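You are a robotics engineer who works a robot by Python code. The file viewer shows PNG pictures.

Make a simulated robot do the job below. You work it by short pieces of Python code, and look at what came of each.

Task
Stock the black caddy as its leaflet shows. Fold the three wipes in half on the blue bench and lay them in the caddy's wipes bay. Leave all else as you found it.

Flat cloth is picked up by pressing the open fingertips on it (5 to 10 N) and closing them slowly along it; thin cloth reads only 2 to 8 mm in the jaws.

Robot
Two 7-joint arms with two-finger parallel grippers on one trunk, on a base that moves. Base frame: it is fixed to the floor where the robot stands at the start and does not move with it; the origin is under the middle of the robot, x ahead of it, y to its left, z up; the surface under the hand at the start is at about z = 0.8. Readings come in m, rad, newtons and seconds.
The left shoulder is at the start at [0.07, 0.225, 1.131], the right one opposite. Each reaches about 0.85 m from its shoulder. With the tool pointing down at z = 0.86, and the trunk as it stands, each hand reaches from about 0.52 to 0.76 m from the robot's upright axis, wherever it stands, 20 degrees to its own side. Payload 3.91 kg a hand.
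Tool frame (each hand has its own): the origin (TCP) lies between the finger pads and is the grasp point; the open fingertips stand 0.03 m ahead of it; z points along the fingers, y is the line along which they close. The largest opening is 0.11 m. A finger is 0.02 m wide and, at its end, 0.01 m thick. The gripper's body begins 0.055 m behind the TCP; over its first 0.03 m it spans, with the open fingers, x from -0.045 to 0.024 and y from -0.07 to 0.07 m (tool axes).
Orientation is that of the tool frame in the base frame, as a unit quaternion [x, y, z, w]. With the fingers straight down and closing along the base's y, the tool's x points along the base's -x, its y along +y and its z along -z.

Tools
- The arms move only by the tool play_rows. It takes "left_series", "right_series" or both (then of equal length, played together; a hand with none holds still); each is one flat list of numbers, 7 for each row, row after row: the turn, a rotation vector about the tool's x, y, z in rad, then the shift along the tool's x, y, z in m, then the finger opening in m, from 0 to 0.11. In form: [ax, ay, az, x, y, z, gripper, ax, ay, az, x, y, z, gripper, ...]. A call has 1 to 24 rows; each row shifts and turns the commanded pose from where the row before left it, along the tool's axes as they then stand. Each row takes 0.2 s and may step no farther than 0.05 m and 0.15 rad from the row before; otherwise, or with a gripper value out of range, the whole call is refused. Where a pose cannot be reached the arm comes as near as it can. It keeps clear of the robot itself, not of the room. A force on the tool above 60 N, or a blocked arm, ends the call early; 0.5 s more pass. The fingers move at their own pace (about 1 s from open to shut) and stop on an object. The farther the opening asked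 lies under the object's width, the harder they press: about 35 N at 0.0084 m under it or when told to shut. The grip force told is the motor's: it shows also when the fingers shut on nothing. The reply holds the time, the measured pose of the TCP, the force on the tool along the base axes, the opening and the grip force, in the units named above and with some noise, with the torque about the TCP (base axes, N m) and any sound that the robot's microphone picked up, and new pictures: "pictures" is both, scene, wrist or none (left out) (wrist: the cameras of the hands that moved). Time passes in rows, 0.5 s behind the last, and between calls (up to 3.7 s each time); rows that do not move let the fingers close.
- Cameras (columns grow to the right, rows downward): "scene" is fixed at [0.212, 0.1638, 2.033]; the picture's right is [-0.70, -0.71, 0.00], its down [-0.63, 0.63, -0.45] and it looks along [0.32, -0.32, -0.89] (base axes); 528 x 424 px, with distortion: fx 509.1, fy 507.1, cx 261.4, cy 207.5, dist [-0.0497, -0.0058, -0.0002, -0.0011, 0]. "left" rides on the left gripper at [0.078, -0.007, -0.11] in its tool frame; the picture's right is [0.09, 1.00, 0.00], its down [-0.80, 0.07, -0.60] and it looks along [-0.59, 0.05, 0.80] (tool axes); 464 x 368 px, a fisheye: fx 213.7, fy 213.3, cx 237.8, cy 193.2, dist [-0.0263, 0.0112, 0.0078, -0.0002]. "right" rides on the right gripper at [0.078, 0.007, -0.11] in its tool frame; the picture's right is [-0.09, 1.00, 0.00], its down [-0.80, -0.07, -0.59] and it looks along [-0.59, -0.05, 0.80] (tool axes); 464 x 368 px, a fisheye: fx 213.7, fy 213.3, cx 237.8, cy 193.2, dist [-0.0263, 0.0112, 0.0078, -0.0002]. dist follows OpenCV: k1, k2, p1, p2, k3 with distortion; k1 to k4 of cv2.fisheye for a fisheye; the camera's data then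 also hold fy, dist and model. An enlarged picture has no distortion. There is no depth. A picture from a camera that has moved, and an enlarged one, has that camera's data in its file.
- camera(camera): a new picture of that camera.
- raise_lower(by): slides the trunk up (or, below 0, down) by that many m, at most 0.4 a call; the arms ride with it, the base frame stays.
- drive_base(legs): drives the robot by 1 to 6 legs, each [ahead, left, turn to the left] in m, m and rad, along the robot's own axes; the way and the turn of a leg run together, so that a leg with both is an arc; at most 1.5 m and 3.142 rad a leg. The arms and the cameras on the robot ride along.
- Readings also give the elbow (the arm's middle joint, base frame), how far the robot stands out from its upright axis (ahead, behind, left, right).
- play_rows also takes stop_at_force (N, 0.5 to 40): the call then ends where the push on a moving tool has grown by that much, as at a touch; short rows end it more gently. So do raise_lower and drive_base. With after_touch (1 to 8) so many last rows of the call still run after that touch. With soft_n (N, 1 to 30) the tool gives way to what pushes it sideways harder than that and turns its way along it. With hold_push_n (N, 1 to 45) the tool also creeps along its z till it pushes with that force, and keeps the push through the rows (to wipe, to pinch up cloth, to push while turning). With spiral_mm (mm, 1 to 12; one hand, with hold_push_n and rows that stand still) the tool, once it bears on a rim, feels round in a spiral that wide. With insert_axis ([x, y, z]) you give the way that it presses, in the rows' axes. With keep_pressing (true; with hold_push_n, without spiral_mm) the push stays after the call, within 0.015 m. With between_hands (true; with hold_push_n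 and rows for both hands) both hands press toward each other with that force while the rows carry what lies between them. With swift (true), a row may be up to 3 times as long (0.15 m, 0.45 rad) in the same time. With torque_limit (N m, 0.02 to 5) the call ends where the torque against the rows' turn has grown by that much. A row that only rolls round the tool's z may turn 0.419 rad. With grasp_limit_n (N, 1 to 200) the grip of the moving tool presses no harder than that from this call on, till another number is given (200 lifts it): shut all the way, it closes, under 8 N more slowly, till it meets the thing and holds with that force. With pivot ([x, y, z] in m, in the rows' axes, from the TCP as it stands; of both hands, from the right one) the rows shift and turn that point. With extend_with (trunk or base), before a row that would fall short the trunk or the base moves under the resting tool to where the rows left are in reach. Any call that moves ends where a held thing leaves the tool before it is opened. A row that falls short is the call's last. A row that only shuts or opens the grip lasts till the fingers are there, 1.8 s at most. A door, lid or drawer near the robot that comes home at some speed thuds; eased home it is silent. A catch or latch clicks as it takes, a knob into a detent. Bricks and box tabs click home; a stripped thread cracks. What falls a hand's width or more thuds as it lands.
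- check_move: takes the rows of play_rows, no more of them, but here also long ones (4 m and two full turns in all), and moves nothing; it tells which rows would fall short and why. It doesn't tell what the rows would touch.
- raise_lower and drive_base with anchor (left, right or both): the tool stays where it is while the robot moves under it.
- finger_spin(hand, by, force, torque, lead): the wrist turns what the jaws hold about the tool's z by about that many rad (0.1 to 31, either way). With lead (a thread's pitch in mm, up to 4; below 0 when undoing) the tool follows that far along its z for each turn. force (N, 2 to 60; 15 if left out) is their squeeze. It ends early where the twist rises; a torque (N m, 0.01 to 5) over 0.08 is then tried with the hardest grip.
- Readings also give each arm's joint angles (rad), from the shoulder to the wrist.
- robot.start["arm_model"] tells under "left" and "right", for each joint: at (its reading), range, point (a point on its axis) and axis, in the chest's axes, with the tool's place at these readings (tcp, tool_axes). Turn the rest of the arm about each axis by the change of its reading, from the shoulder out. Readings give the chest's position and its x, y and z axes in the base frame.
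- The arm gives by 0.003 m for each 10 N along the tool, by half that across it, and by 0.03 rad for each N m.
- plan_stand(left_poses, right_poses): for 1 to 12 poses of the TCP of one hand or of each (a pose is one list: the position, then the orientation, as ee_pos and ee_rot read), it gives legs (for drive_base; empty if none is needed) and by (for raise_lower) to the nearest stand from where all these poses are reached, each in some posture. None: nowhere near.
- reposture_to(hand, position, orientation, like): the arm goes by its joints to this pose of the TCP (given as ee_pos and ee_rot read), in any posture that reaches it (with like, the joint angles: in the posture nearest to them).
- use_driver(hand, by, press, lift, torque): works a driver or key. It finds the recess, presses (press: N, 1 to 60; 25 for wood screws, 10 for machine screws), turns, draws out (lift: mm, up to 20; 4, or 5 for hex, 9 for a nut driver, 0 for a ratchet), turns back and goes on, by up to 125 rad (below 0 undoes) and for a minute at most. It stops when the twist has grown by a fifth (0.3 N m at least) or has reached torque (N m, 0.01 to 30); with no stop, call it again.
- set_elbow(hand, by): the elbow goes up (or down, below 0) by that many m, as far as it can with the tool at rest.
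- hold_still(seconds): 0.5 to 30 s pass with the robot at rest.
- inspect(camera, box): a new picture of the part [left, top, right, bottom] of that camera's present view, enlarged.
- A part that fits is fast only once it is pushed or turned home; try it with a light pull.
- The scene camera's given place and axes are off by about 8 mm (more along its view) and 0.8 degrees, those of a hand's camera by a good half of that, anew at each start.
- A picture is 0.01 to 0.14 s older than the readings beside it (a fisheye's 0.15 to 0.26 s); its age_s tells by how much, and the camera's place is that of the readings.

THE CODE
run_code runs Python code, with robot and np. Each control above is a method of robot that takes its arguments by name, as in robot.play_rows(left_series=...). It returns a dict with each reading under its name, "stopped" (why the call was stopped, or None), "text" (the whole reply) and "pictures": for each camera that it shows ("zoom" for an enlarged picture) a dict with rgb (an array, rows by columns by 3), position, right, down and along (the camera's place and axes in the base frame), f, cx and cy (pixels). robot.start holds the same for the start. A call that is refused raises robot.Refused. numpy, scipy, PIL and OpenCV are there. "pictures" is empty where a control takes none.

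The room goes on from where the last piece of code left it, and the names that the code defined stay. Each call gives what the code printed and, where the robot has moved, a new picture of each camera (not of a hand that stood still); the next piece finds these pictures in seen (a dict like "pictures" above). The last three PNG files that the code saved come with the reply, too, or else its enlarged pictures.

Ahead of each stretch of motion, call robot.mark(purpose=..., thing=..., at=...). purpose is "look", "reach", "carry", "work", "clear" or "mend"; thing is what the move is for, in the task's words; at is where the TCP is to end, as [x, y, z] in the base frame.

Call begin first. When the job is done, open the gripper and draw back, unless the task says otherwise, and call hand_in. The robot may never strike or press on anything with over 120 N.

Request:
begin()

```text
The code runs in /workdir/runs/start0.
time: 0.0
left_ee_pos: [0.4404, -0.0551, 1.0822]
left_ee_rot: [0.0, 1.0, 0.001, -0.001]
left_wrist_force: [0.0, 0.0, 0.0]
left_ft_torque: [0.0, 0.0, 0.0]
left_gripper_width: 0.11
left_finger_force: 0.1
left_joint angles: [2.747, -0.119, -2.339, 1.616, -0.48, 1.117, -2.789]
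left_elbow: [0.197, 0.175, 1.399]
right_ee_pos: [0.4187, -0.4042, 1.0032]
right_ee_rot: [0.001, 1.0, 0.0, 0.0]
right_wrist_force: [0.0, 0.0, 0.0]
right_ft_torque: [0.0, 0.0, 0.0]
right_gripper_width: 0.11
right_finger_force: 0.2
right_joint angles: [-0.182, 2.299, 0.141, 1.908, -1.206, 0.634, 2.154]
right_elbow: [0.126, -0.447, 1.326]
trunk travel left (down, up): [-0.626, 0.314]
robot x, y, heading: [-0.0016, -0.0006, 0.003]
stands out: [0.49, 0.26, 0.28, 0.53]
chest position: [0.0037, -0.0023, 1.1305]
chest axes: [[1.0, 0.0, -0.0033], [0.0, 1.0, 0.002], [0.0033, -0.002, 1.0]]
at 0 s; pictures: scene, right, left
```

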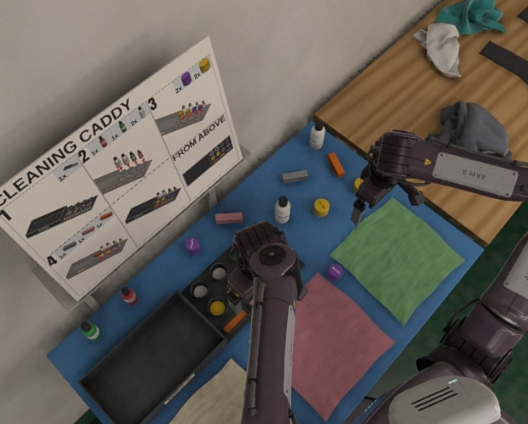

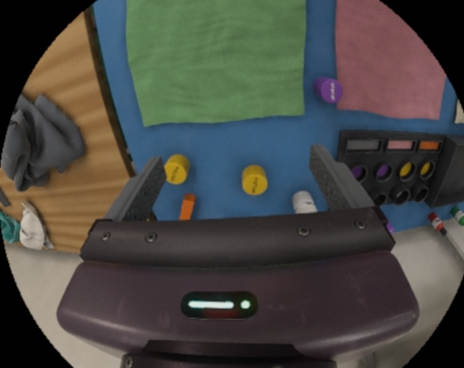

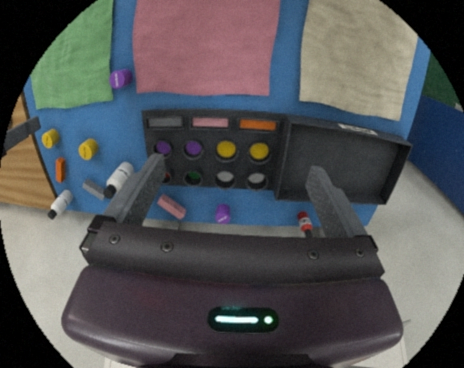

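```python
from PIL import Image
import cv2
print(robot.start.keys())
def show(r,name):
    Image.fromarray(r['pictures']['zoom']['rgb']).save(name)
r=robot.inspect(camera='scene',box=[0,30,260,310]); show(r,'a.png')
print(r['text']); print({k:v for k,v in r['pictures']['zoom'].items() if k!='rgb'}, r['pictures']['zoom']['rgb'].shape)
r=robot.inspect(camera='scene',box=[0,140,130,300]); show(r,'b.png')
r=robot.inspect(camera='scene',box=[120,40,250,200]); show(r,'c.png')
```

```text
dict_keys(['stopped', 'text', 'time', 'left_ee_pos', 'left_ee_rot', 'left_wrist_force', 'left_ft_torque', 'left_gripper_width', 'left_finger_force', 'left_joint angles', 'left_elbow', 'right_ee_pos', 'right_ee_rot', 'right_wrist_force', 'right_ft_torque', 'right_gripper_width', 'right_finger_force', 'right_joint angles', 'right_elbow', 'trunk travel left (down, up)', 'robot x, y, heading', 'stands out', 'chest position', 'chest axes', 'pictures', 'arm_model'])
1.48 times; it has an f, cx and cy of its own
{'position': array([0.212 , 0.1638, 2.033 ]), 'right': array([-0.7039, -0.7103,  0.    ]), 'down': array([-0.6329,  0.6273, -0.4538]), 'along': array([ 0.3223, -0.3195, -0.8911]), 'f': 756.0, 'cx': 416.7, 'cy': 269.7, 'age_s': 0.031} (425, 528, 3)
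at 0 s; pictures: a.png, b.png, c.png
```

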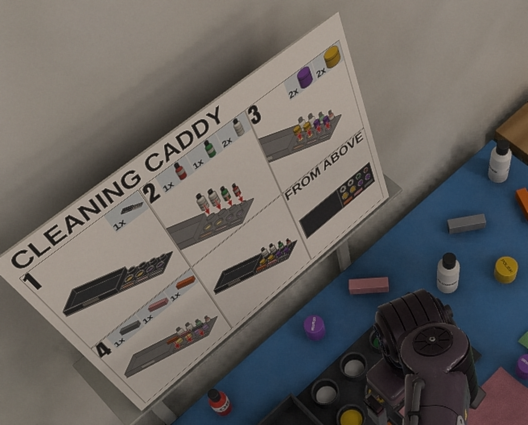

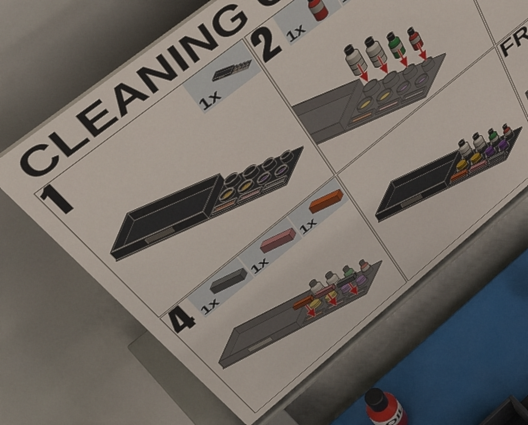

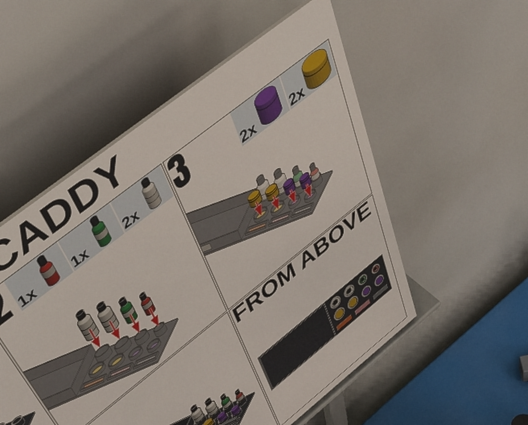

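```python
def zoom(cam,box,name,scale=2):
    r=robot.inspect(camera=cam,box=box); z=r['pictures']['zoom']
    im=Image.fromarray(z['rgb']); 
    if scale!=1: im=im.resize((im.width*scale,im.height*scale),Image.BICUBIC)
    im.save(name); return z
zoom('scene',[170,120,250,190],'a.png')
zoom('scene',[80,105,170,200],'b.png')
zoom('scene',[45,180,190,285],'c.png')
```

```text
at 0 s; pictures: a.png, b.png, c.png
```

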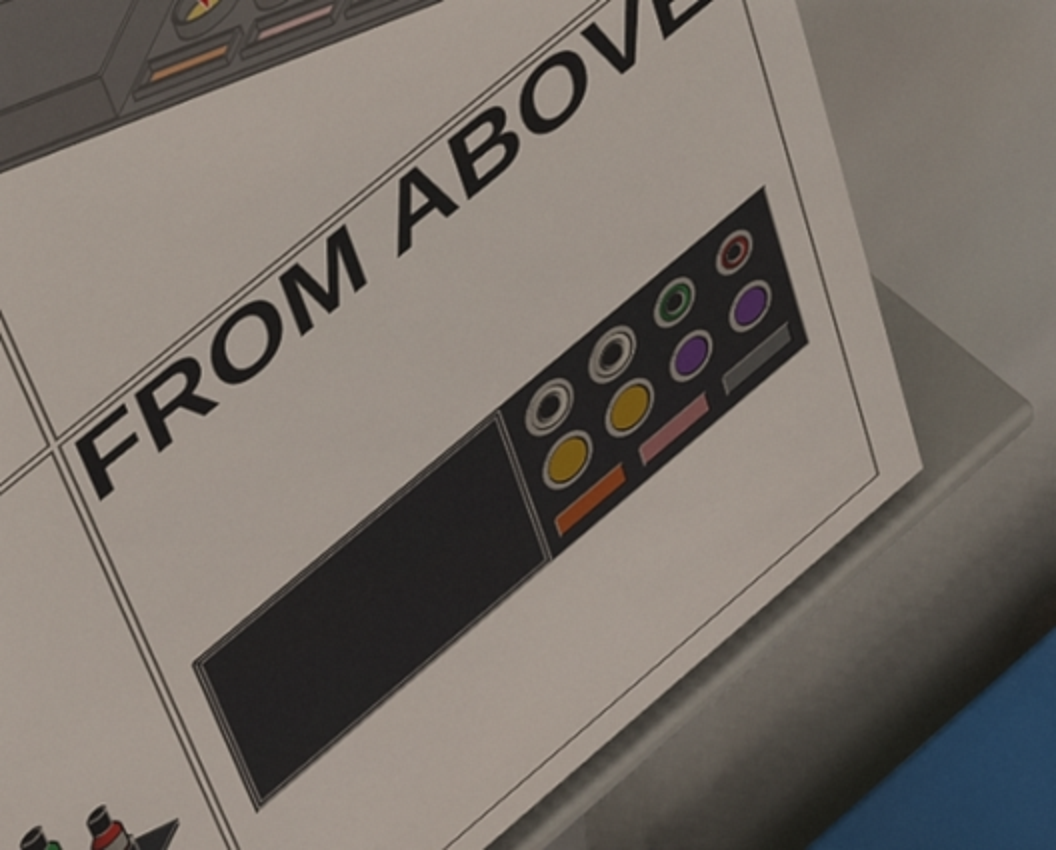

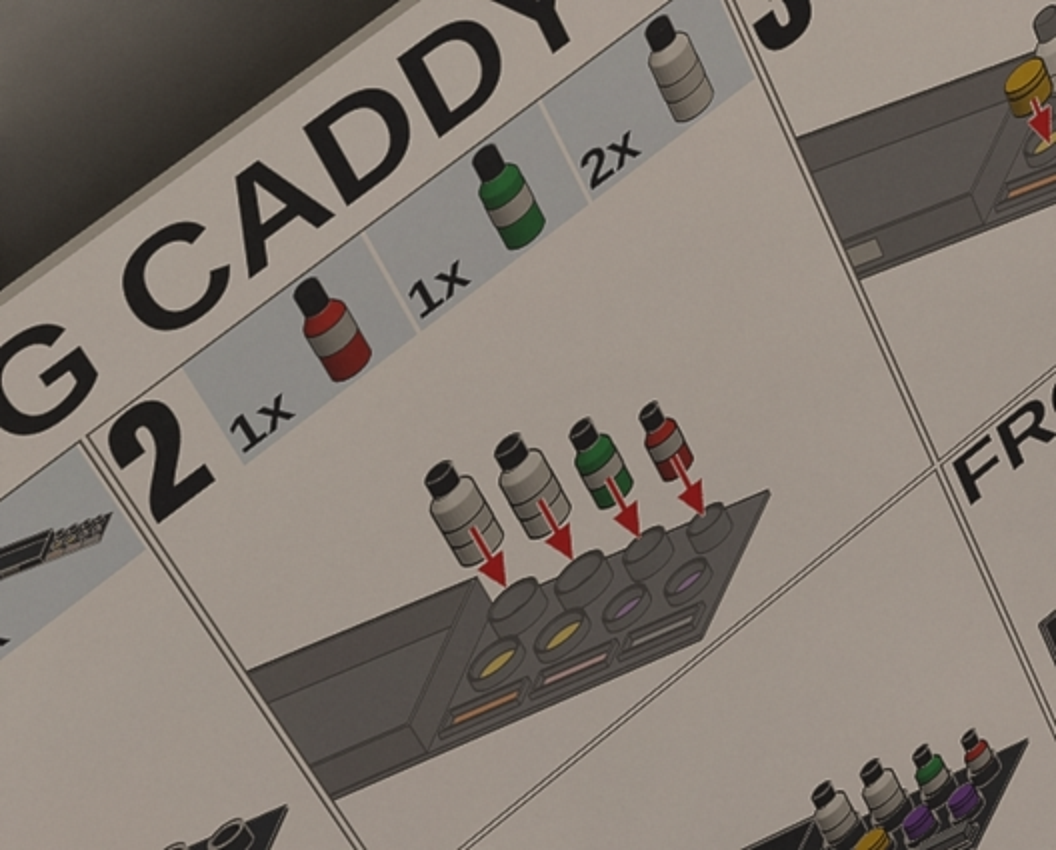

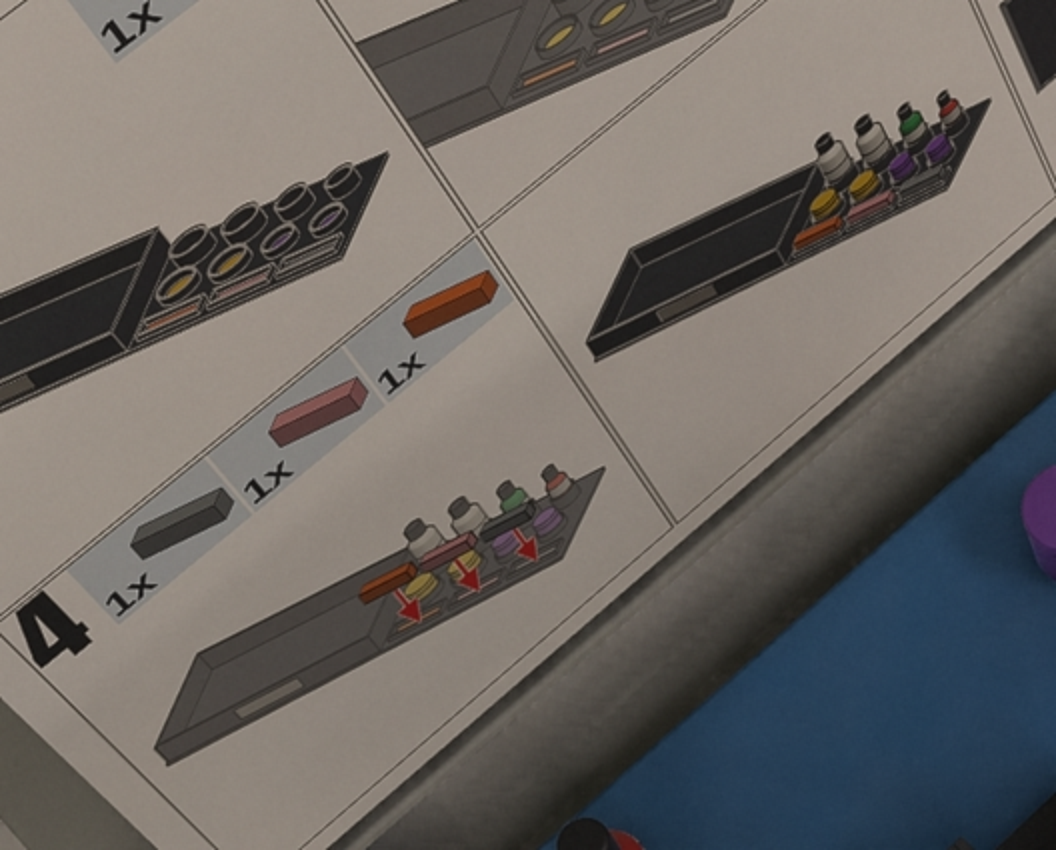

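```python
zoom('left',[130,90,310,230],'a.png')
zoom('scene',[200,110,400,290],'b.png')
zoom('scene',[40,230,280,424],'c.png')
```

```text
at 0 s; pictures: a.png, b.png, c.png
```

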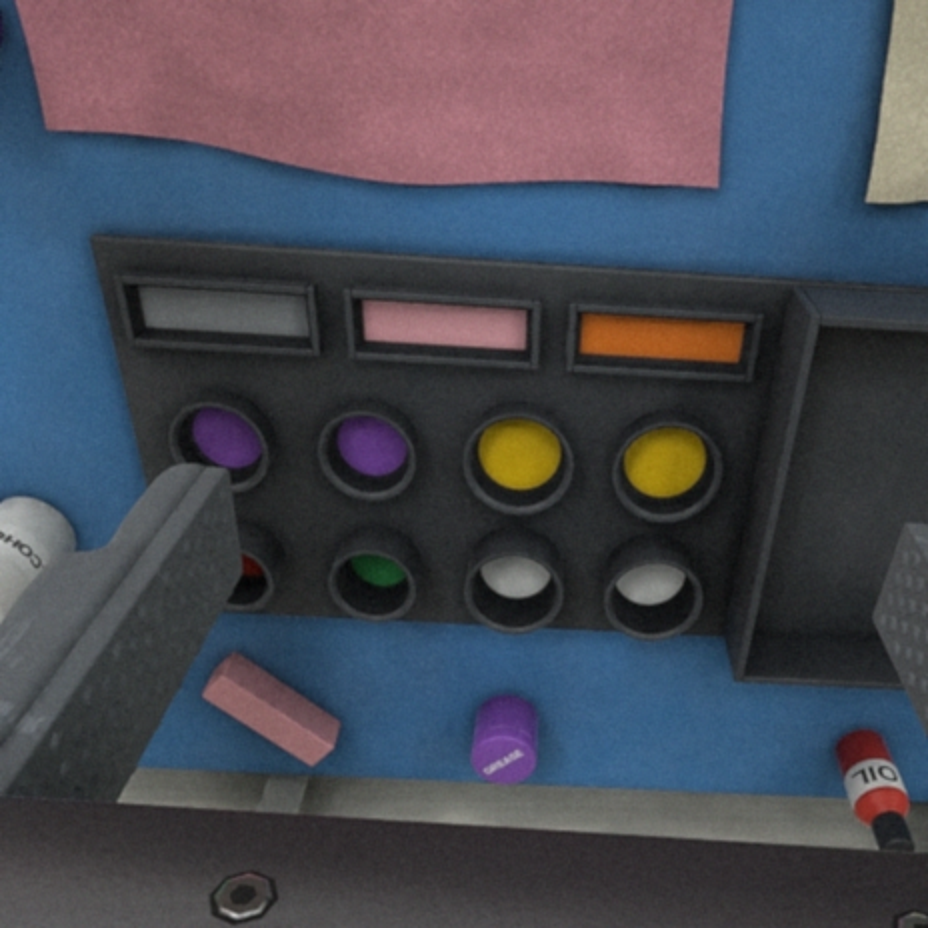

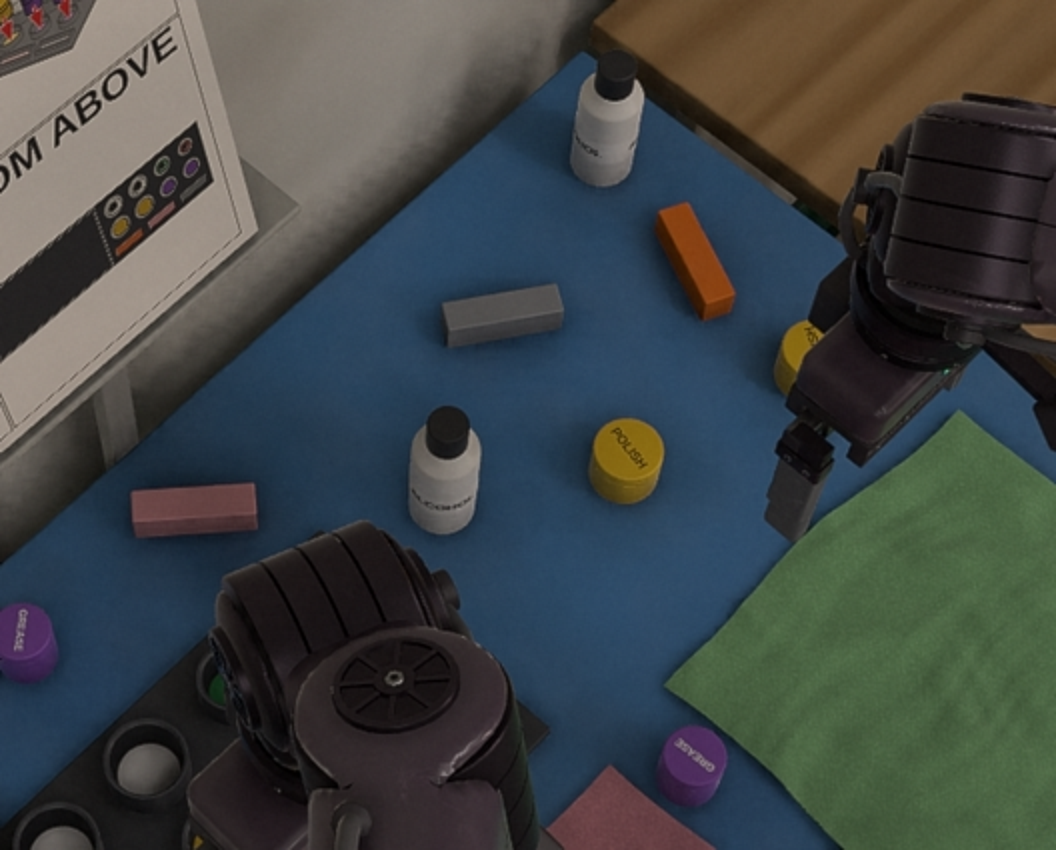

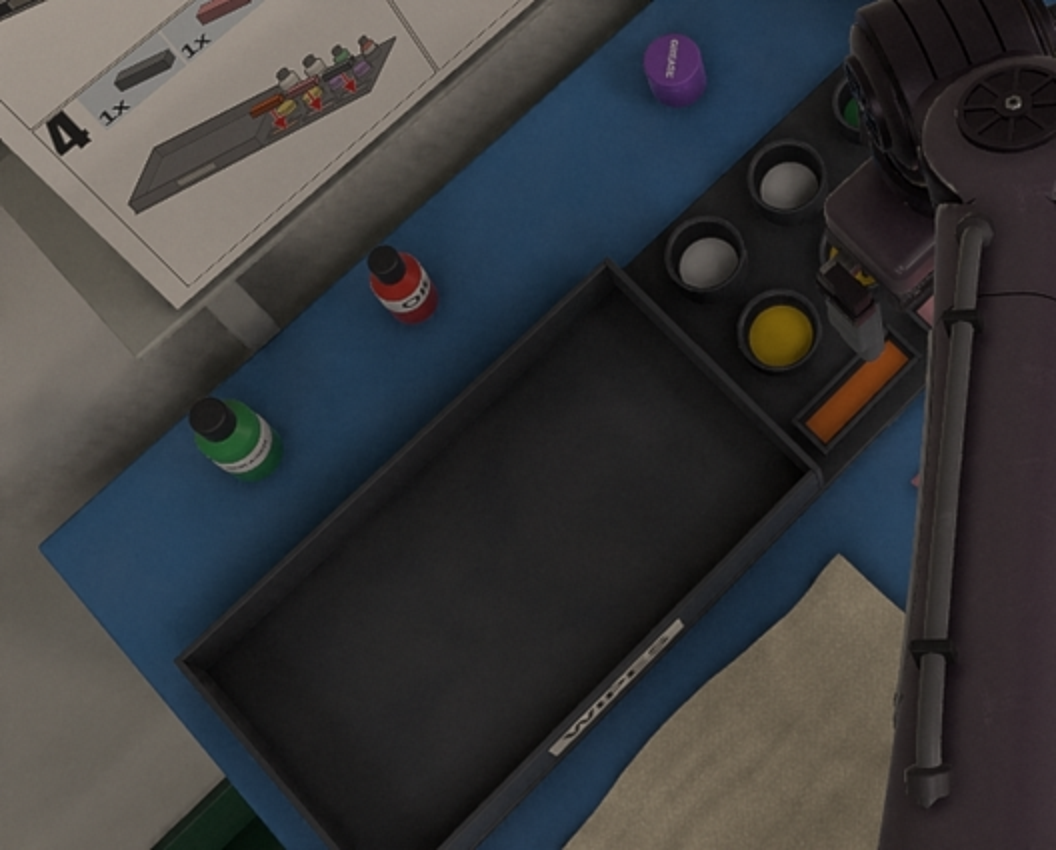

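```python
from scipy.spatial.transform import Rotation as Rot
for c in ['scene','left','right']:
    print(c,{k:v for k,v in robot.start['pictures'][c].items() if k!='rgb'})
print(robot.start['arm_model'])
def camR(p): return np.array([p['right'],p['down'],p['along']],float).T
def proj(p,X):
    X=np.atleast_2d(np.asarray(X,float)); Y=(X-np.array(p['position']))@camR(p)
    f=p['f']; fy=p.get('fy',f); d=p.get('dist')
    x=Y[:,0]/Y[:,2]; y=Y[:,1]/Y[:,2]
    if d is not None and len(d)==4:
        r=np.hypot(Y[:,0],Y[:,1]); th=np.arctan2(r,Y[:,2]); td=th*(1+d[0]*th**2+d[1]*th**4+d[2]*th**6+d[3]*th**8)
        x=Y[:,0]/np.maximum(r,1e-9)*td; y=Y[:,1]/np.maximum(r,1e-9)*td
    elif d is not None and len(d)==5:
        r2=x*x+y*y; k=1+d[0]*r2+d[1]*r2**2+d[4]*r2**3
        x,y=x*k+2*d[2]*x*y+d[3]*(r2+2*x*x), y*k+d[2]*(r2+2*y*y)+2*d[3]*x*y
    return np.stack([f*x+p['cx'],fy*y+p['cy']],1)
def ray(p,uv):
    uv=np.atleast_2d(np.asarray(uv,float)); f=p['f']; fy=p.get('fy',f); d=p.get('dist')
    x=(uv[:,0]-p['cx'])/f; y=(uv[:,1]-p['cy'])/fy
    if d is not None and len(d)==4:
        td=np.hypot(x,y); th=td.copy()
        for i in range(20):
            g=th*(1+d[0]*th**2+d[1]*th**4+d[2]*th**6+d[3]*th**8)-td
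            dg=1+3*d[0]*th**2+5*d[1]*th**4+7*d[2]*th**6+9*d[3]*th**8
            th=th-g/dg
        s=np.sin(th)/np.maximum(td,1e-9); v=np.stack([x*s,y*s,np.cos(th)],1)
    else:
        if d is not None and len(d)==5:
            K=np.array([[f,0,p['cx']],[0,fy,p['cy']],[0,0,1]])
            q=cv2.undistortPoints(uv.reshape(-1,1,2),K,np.array(d,float)).reshape(-1,2); x,y=q[:,0],q[:,1]
        v=np.stack([x,y,np.ones_like(x)],1); v/=np.linalg.norm(v,axis=1)[:,None]
    return v@camR(p).T
def onz(p,uv,z):
    v=ray(p,uv); o=np.array(p['position']); t=(z-o[2])/v[:,2]
    return o+v*t[:,None]
def tri(obs):
    A=np.zeros((3,3)); b=np.zeros(3)
    for p,uv in obs:
        v=ray(p,uv)[0]; M=np.eye(3)-np.outer(v,v); A+=M; b+=M@np.array(p['position'])
    X=np.linalg.solve(A,b)
    return X,[np.round(proj(p,X)[0]-np.array(uv),1) for p,uv in obs]
from PIL import ImageDraw
def ortho(p,z,xr,yr,res=0.001,name=None,grid=0.05,gain=1.0):
    # picture: up = +x, left = +y
    xs=np.arange(xr[1],xr[0],-res); ys=np.arange(yr[1],yr[0],-res)
    Xg,Yg=np.meshgrid(xs,ys,indexing='ij')
    P=np.stack([Xg.ravel(),Yg.ravel(),np.full(Xg.size,z)],1)
    uv=proj(p,P).astype(np.float32)
    im=cv2.remap(np.ascontiguousarray(p['rgb']),uv[:,0].reshape(Xg.shape),uv[:,1].reshape(Xg.shape),cv2.INTER_CUBIC)
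    if name:
        I=Image.fromarray(np.clip(im*gain,0,255).astype(np.uint8)); D=ImageDraw.Draw(I,'RGBA')
        if grid:
            for x in np.arange(np.ceil(xr[0]/grid)*grid,xr[1],grid):
                r=(xr[1]-x)/res; D.line([(0,r),(I.width,r)],fill=(255,255,255,60)); D.text((2,r),'%.2f'%x,fill=(255,255,0,255))
            for y in np.arange(np.ceil(yr[0]/grid)*grid,yr[1],grid):
                c=(yr[1]-y)/res; D.line([(c,0),(c,I.height)],fill=(255,255,255,60)); D.text((c,2),'%.2f'%y,fill=(255,255,0,255))
        I.save(name)
    return im
S0=robot.start['pictures']
ortho(S0['scene'],0.8,(0.1,0.85),(-0.7,0.5),name='a.png',gain=1.4)
ortho(S0['left'],0.8,(0.1,0.85),(-0.7,0.5),name='b.png')
ortho(S0['right'],0.8,(0.1,0.85),(-0.7,0.5),name='c.png')
```

```text
scene {'position': array([0.212 , 0.1638, 2.033 ]), 'right': array([-0.7039, -0.7103,  0.    ]), 'down': array([-0.6329,  0.6273, -0.4538]), 'along': array([ 0.3223, -0.3195, -0.8911]), 'f': 509.1, 'cx': 261.4, 'cy': 207.5, 'fy': 507.1, 'dist': array([-0.0497, -0.0058, -0.0002, -0.0011,  0.    ]), 'model': 'radial', 'age_s': 0.031}
left {'position': array([ 0.3627, -0.0615,  1.1924]), 'right': array([-0.0888,  0.9961,  0.0016]), 'down': array([0.8012, 0.0705, 0.5941]), 'along': array([ 0.5917,  0.0541, -0.8044]), 'f': 213.7, 'cx': 237.8, 'cy': 193.2, 'fy': 213.3, 'dist': array([-0.0263,  0.0112,  0.0078, -0.0002]), 'model': 'fisheye', 'age_s': 0.201}
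right {'position': array([ 0.3406, -0.3979,  1.1132]), 'right': array([8.90e-02, 9.96e-01, 2.00e-04]), 'down': array([ 0.8012, -0.0717,  0.5941]), 'along': array([ 0.5918, -0.0526, -0.8044]), 'f': 213.7, 'cx': 237.8, 'cy': 193.2, 'fy': 213.3, 'dist': array([-0.0263,  0.0112,  0.0078, -0.0002]), 'model': 'fisheye', 'age_s': 0.242}
{'left': {'at': [2.74715, -0.11816, -2.33804, 1.6167, -0.48084, 1.11753, -2.78939], 'range': [[-1.15192, 2.96706], [-0.40143, 2.56563], [-2.56563, 2.56563], [0.03491, 2.51327], [-1.46608, 1.46608], [-2.00713, 2.00713], [-3.00197, 3.00197]], 'point': [[0.0663, 0.1573, 0.0001], [0.0663, 0.2273, -0.0001], [0.1003, 0.2169, 0.0826], [0.192, 0.1782, 0.2686], [0.3687, -0.027, 0.1774], [0.4322, -0.0502, 0.1449], [0.4325, -0.0504, 0.0899]], 'axis': [[0.0, -1.0, 0.002], [-0.9245, 0.0008, 0.3812], [-0.3785, 0.116, -0.9183], [0.6967, 0.6889, -0.2002], [-0.4061, 0.1487, -0.9016], [0.3442, 0.9389, -0.0002], [-0.0056, 0.0023, 1.0]], 'slides': [False, False, False, False, False, False, False], 'tcp': [0.4332, -0.0507, -0.0451], 'tool_axes': [[-1.0, -0.0007, -0.0056], [-0.0007, 1.0, -0.0023], [0.0056, -0.0023, -1.0]]}, 'right': {'at': [-0.18099, 2.29947, 0.14207, 1.90764, -1.20515, 0.63321, 2.15304], 'range': [[-1.15192, 2.96706], [-0.40143, 2.56563], [-2.56563, 2.56563], [0.03491, 2.51327], [-1.46608, 1.46608], [-2.00713, 2.00713], [-3.00197, 3.00197]], 'point': [[0.0663, -0.1527, 0.0007], [0.0663, -0.2227, 0.0009], [0.0769, -0.2897, 0.06], [0.1214, -0.4442, 0.1965], [0.3862, -0.3622, 0.1275], [0.4109, -0.3995, 0.0673], [0.4113, -0.3997, 0.0123]], 'axis': [[0.0, -1.0, 0.002], [-0.9843, 0.0004, 0.1767], [0.1176, -0.7447, 0.6569], [-0.0089, 0.6607, 0.7506], [0.4392, -0.6718, 0.5965], [0.8358, 0.5491, 0.003], [0.0058, -0.0034, -1.0]], 'slides': [False, False, False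, False, False, False, False], 'tcp': [0.412, -0.4001, -0.1227], 'tool_axes': [[-1.0, 0.001, -0.0058], [0.001, 1.0, -0.0034], [0.0058, -0.0034, -1.0]]}}
at 0 s; pictures: a.png, b.png, c.png
```

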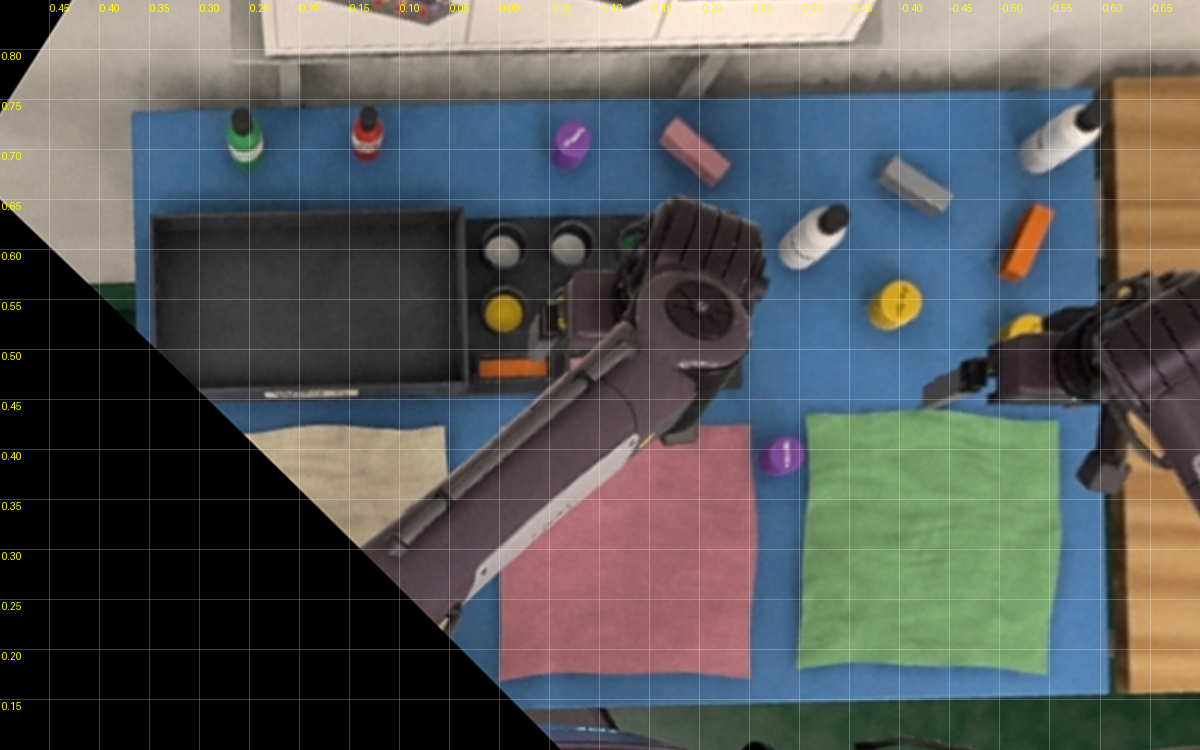

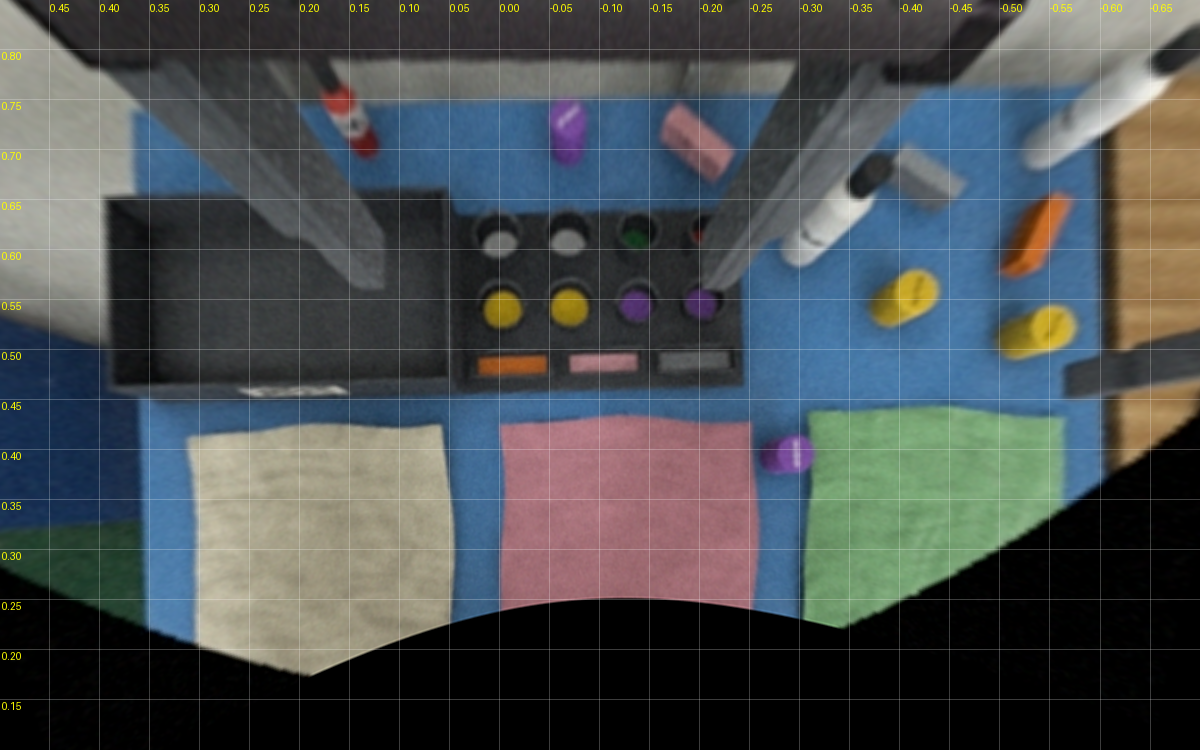

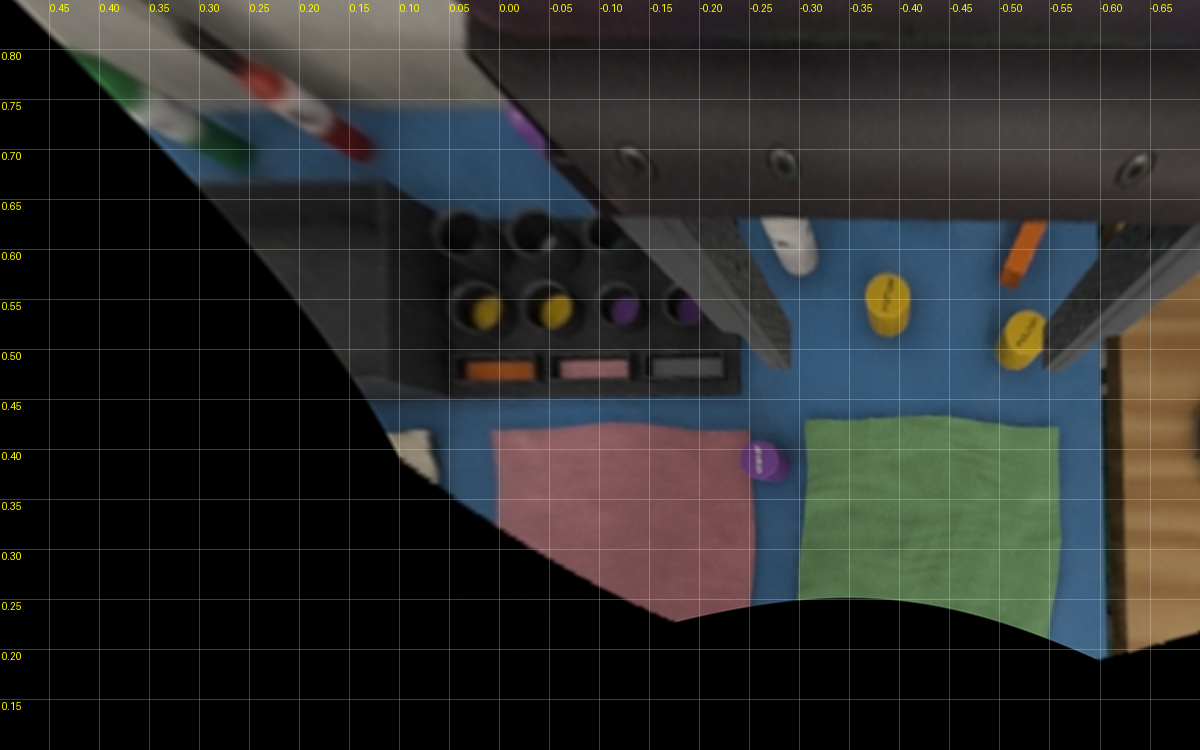

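```python
import time
def cur(cam): return robot.camera(camera=cam)['pictures'][cam]
def zoom_at(cam,X,half,p=None):
    p=p or cur(cam)
    u,v=proj(p,X)[0]; H,W=p['rgb'].shape[:2]
    box=[int(max(0,u-half)),int(max(0,v-half)),int(min(W,u+half)),int(min(H,v+half))]
    return robot.inspect(camera=cam,box=box)['pictures']['zoom']
def tiles(cam,xr,yr,z=0.8,step=0.1,rad=0.08):
    p=cur(cam); H,W=p['rgb'].shape[:2]; out=[]
    for x in np.arange(xr[0]+step/2,xr[1],step):
        for y in np.arange(yr[0]+step/2,yr[1],step):
            c=np.array([[x+a*rad,y+b*rad,z] for a in(-1,1) for b in (-1,1)])
            uv=proj(p,c); l,t=uv.min(0); r_,b=uv.max(0)
            box=[int(max(0,l)),int(max(0,t)),int(min(W,r_)),int(min(H,b))]
            if box[2]-box[0]<12 or box[3]-box[1]<12: continue
            try: zz=robot.inspect(camera=cam,box=box)['pictures']['zoom']
            except Exception as e: continue
            out.append(zz)
    return out
t=time.time()
T0={}
T0['scene']=tiles('scene',(0.15,0.8),(-0.65,0.4),step=0.15,rad=0.09); print(time.time()-t,len(T0['scene']))
T0['left']=tiles('left',(0.2,0.8),(-0.65,0.4),step=0.15,rad=0.09); print(time.time()-t,len(T0['left']))
T0['right']=tiles('right',(0.2,0.8),(-0.65,0.4),step=0.15,rad=0.09); print(time.time()-t,len(T0['right']))
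def mosaic(ts,z,xr,yr,res=0.0005,name=None,grid=0.05,gain=1.0,fix=None):
    xs=np.arange(xr[1],xr[0],-res); ys=np.arange(yr[1],yr[0],-res)
    Xg,Yg=np.meshgrid(xs,ys,indexing='ij')
    P=np.stack([Xg.ravel(),Yg.ravel(),np.full(Xg.size,z)],1)
    best=np.full(Xg.shape,-1.0); out=np.zeros(Xg.shape+(3,),np.uint8)
    for p in ts:
        if fix: p=fix(p)
        H,W=p['rgb'].shape[:2]
        dep=((P-p['position'])@p['along']).reshape(Xg.shape)
        uv=proj(p,P).astype(np.float32); u=uv[:,0].reshape(Xg.shape); v=uv[:,1].reshape(Xg.shape)
        sc=np.minimum(np.minimum(u,W-1-u)/W,np.minimum(v,H-1-v)/H); sc[dep<0.01]=-1
        m=(sc>0)&(sc>best)
        if not m.any(): continue
        im=cv2.remap(np.ascontiguousarray(p['rgb']),u,v,cv2.INTER_LINEAR)
        out[m]=im[m]; best[m]=sc[m]
    if name:
        I=Image.fromarray(np.clip(out*float(gain),0,255).astype(np.uint8)); D=ImageDraw.Draw(I,'RGBA')
        if grid:
            for x in np.arange(np.ceil(xr[0]/grid-1e-6)*grid,xr[1],grid):
                r=(xr[1]-x)/res; D.line([(0,r),(I.width,r)],fill=(255,255,255,50)); D.text((2,r),'%.2f'%x,fill=(255,255,0,255))
            for y in np.arange(np.ceil(yr[0]/grid-1e-6)*grid,yr[1],grid):
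                c=(yr[1]-y)/res; D.line([(c,0),(c,I.height)],fill=(255,255,255,50)); D.text((c,2),'%.2f'%y,fill=(255,255,0,255))
        I.save(name)
    return out
mosaic(T0['scene'],0.8,(0.35,0.8),(-0.62,0.1),name='a.png',gain=1.5)
mosaic(T0['left'],0.8,(0.35,0.8),(-0.62,0.1),name='b.png',gain=1.3)
mosaic(T0['right'],0.8,(0.35,0.8),(-0.62,0.1),name='c.png',gain=1.5)
```

```text
9.993361234664917 27
21.071667909622192 28
31.48756504058838 25
at 0 s; pictures: a.png, b.png, c.png
```

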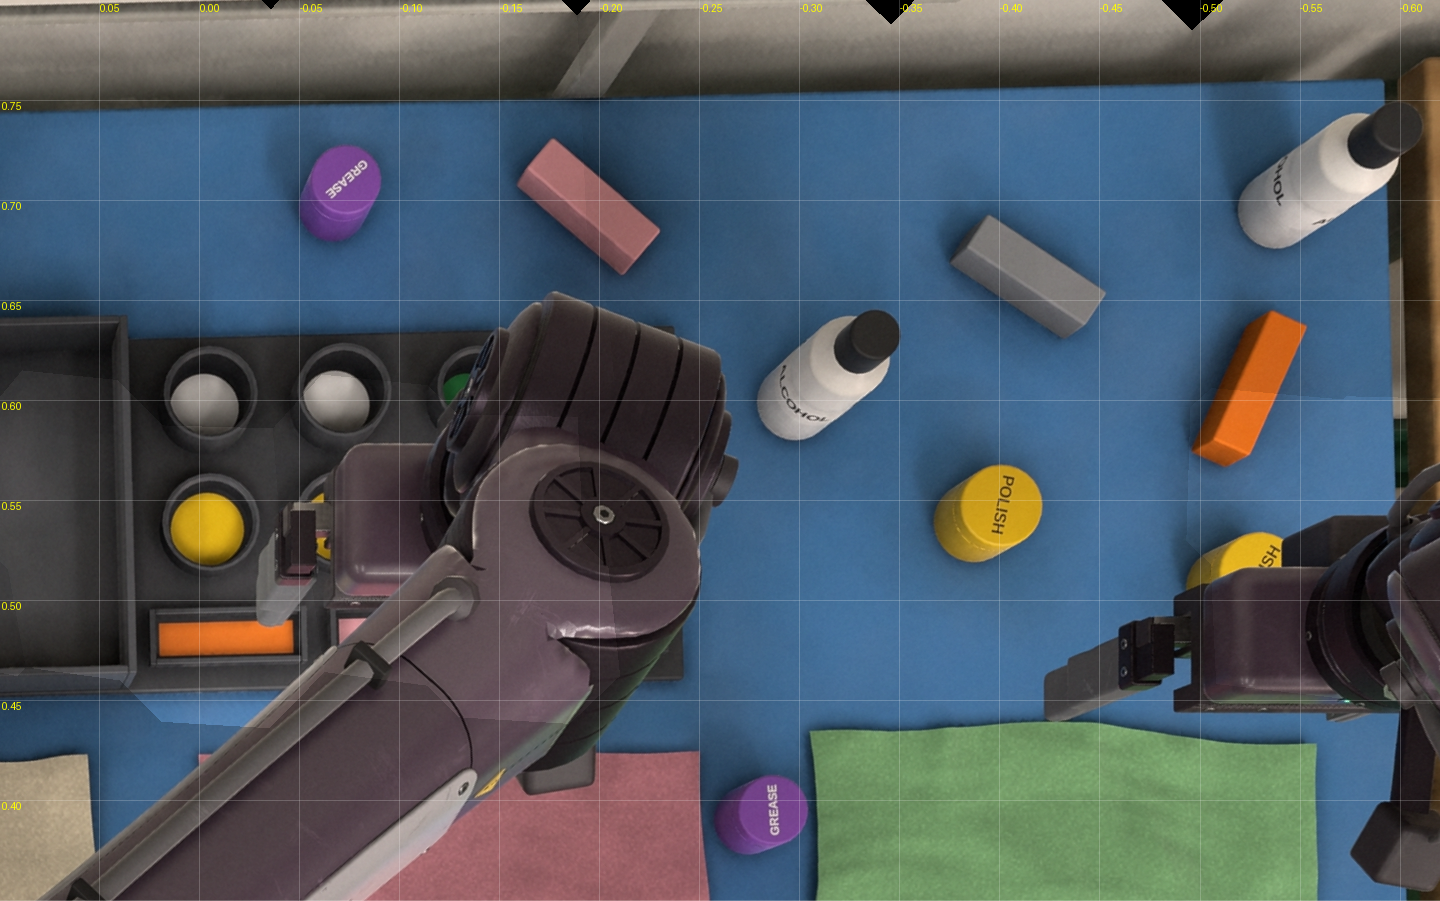

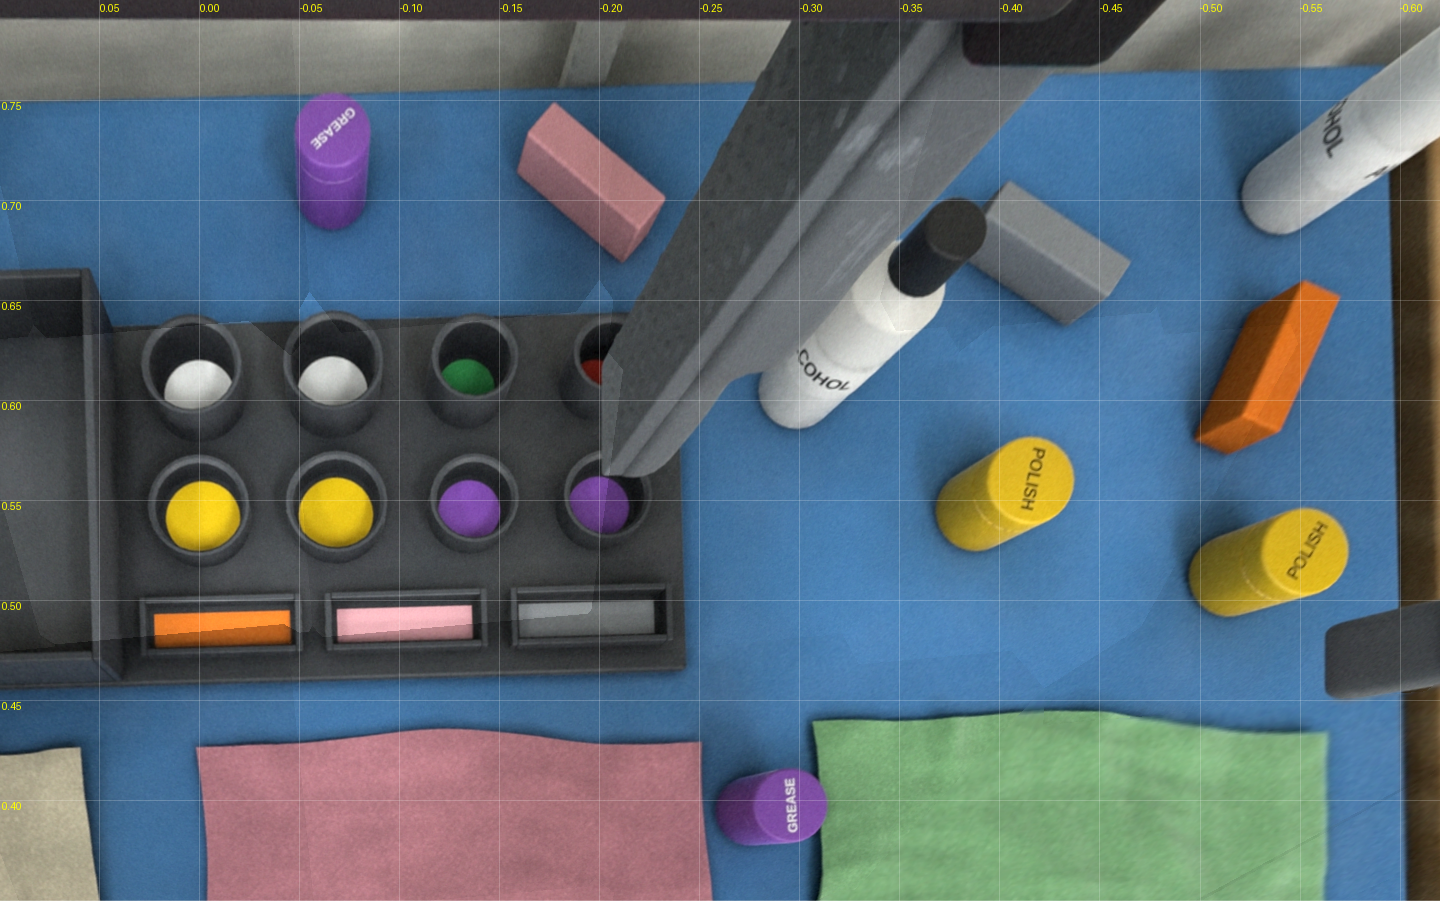

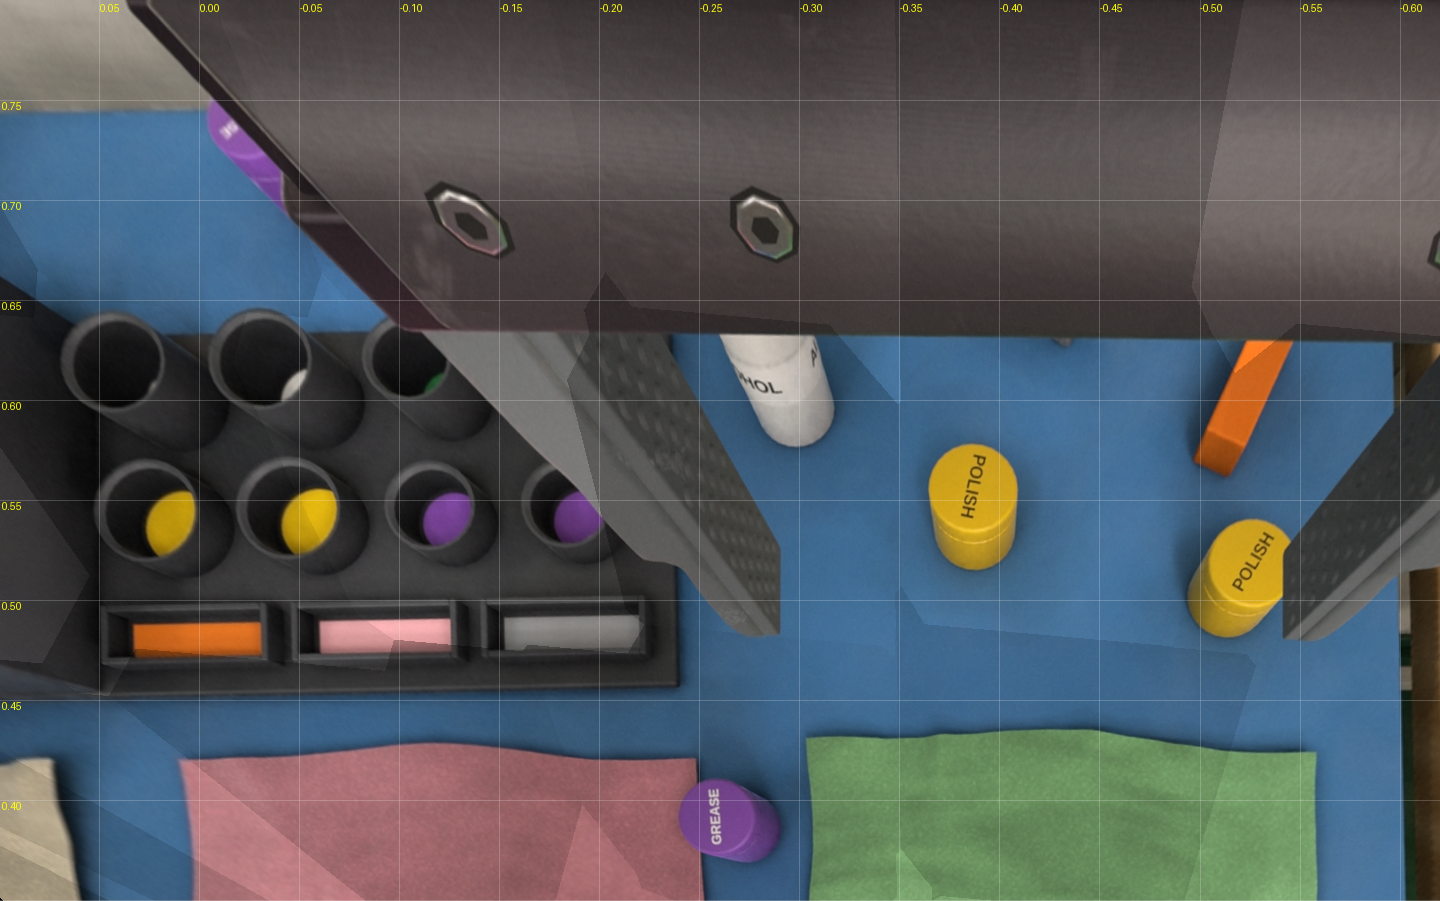

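```python
st=robot.start
def poseT(r,h):
    return np.array(r[h+'_ee_pos'],float),Rot.from_quat(r[h+'_ee_rot']).as_matrix()
def draw(z,segs=(),pts=(),scale=2,gain=1.0,col=(255,0,0)):
    I=Image.fromarray(np.clip(z['rgb']*float(gain),0,255).astype(np.uint8)); I=I.resize((I.width*scale,I.height*scale),Image.BICUBIC); D=ImageDraw.Draw(I)
    for s in segs:
        uv=(proj(z,s)+0.5)*scale-0.5; D.line([tuple(q) for q in uv],fill=col)
    for q in pts:
        u,v=(proj(z,q)[0]+0.5)*scale-0.5; D.ellipse([u-2,v-2,u+2,v+2],fill=(0,255,0))
    return I
FZ={}
for h in ['left','right']:
    P,R=poseT(st,h); ims=[]
    for s in (-1,1):
        X=P+R@np.array([0,s*0.058,0.012])
        z=zoom_at(h,X,40); FZ[h,s]=z
        pad=np.array([[-.01,s*.055,-.02],[-.01,s*.055,.03],[.01,s*.055,.03],[.01,s*.055,-.02]])
        end=np.array([[-.01,s*.055,.03],[-.01,s*.065,.03],[.01,s*.065,.03],[.01,s*.055,.03]])
        ims.append(np.array(draw(z,[P+pad@R.T,P+end@R.T],gain=1.6)))
    Image.fromarray(np.hstack(ims)).save(h+'.png')
    print({k:v for k,v in z.items() if k!='rgb'})
```

```text
{'position': array([ 0.3627, -0.0615,  1.1924]), 'right': array([-0.0888,  0.9961,  0.0016]), 'down': array([0.8012, 0.0705, 0.5941]), 'along': array([ 0.5917,  0.0541, -0.8044]), 'f': 1019.5, 'cx': -184.6, 'cy': 278.1, 'age_s': 0.201}
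{'position': array([ 0.3406, -0.3979,  1.1132]), 'right': array([8.90e-02, 9.96e-01, 2.00e-04]), 'down': array([ 0.8012, -0.0717,  0.5941]), 'along': array([ 0.5918, -0.0526, -0.8044]), 'f': 987.8, 'cx': -198.8, 'cy': 338.1, 'age_s': 0.242}
at 0 s; pictures: left.png, right.png
```

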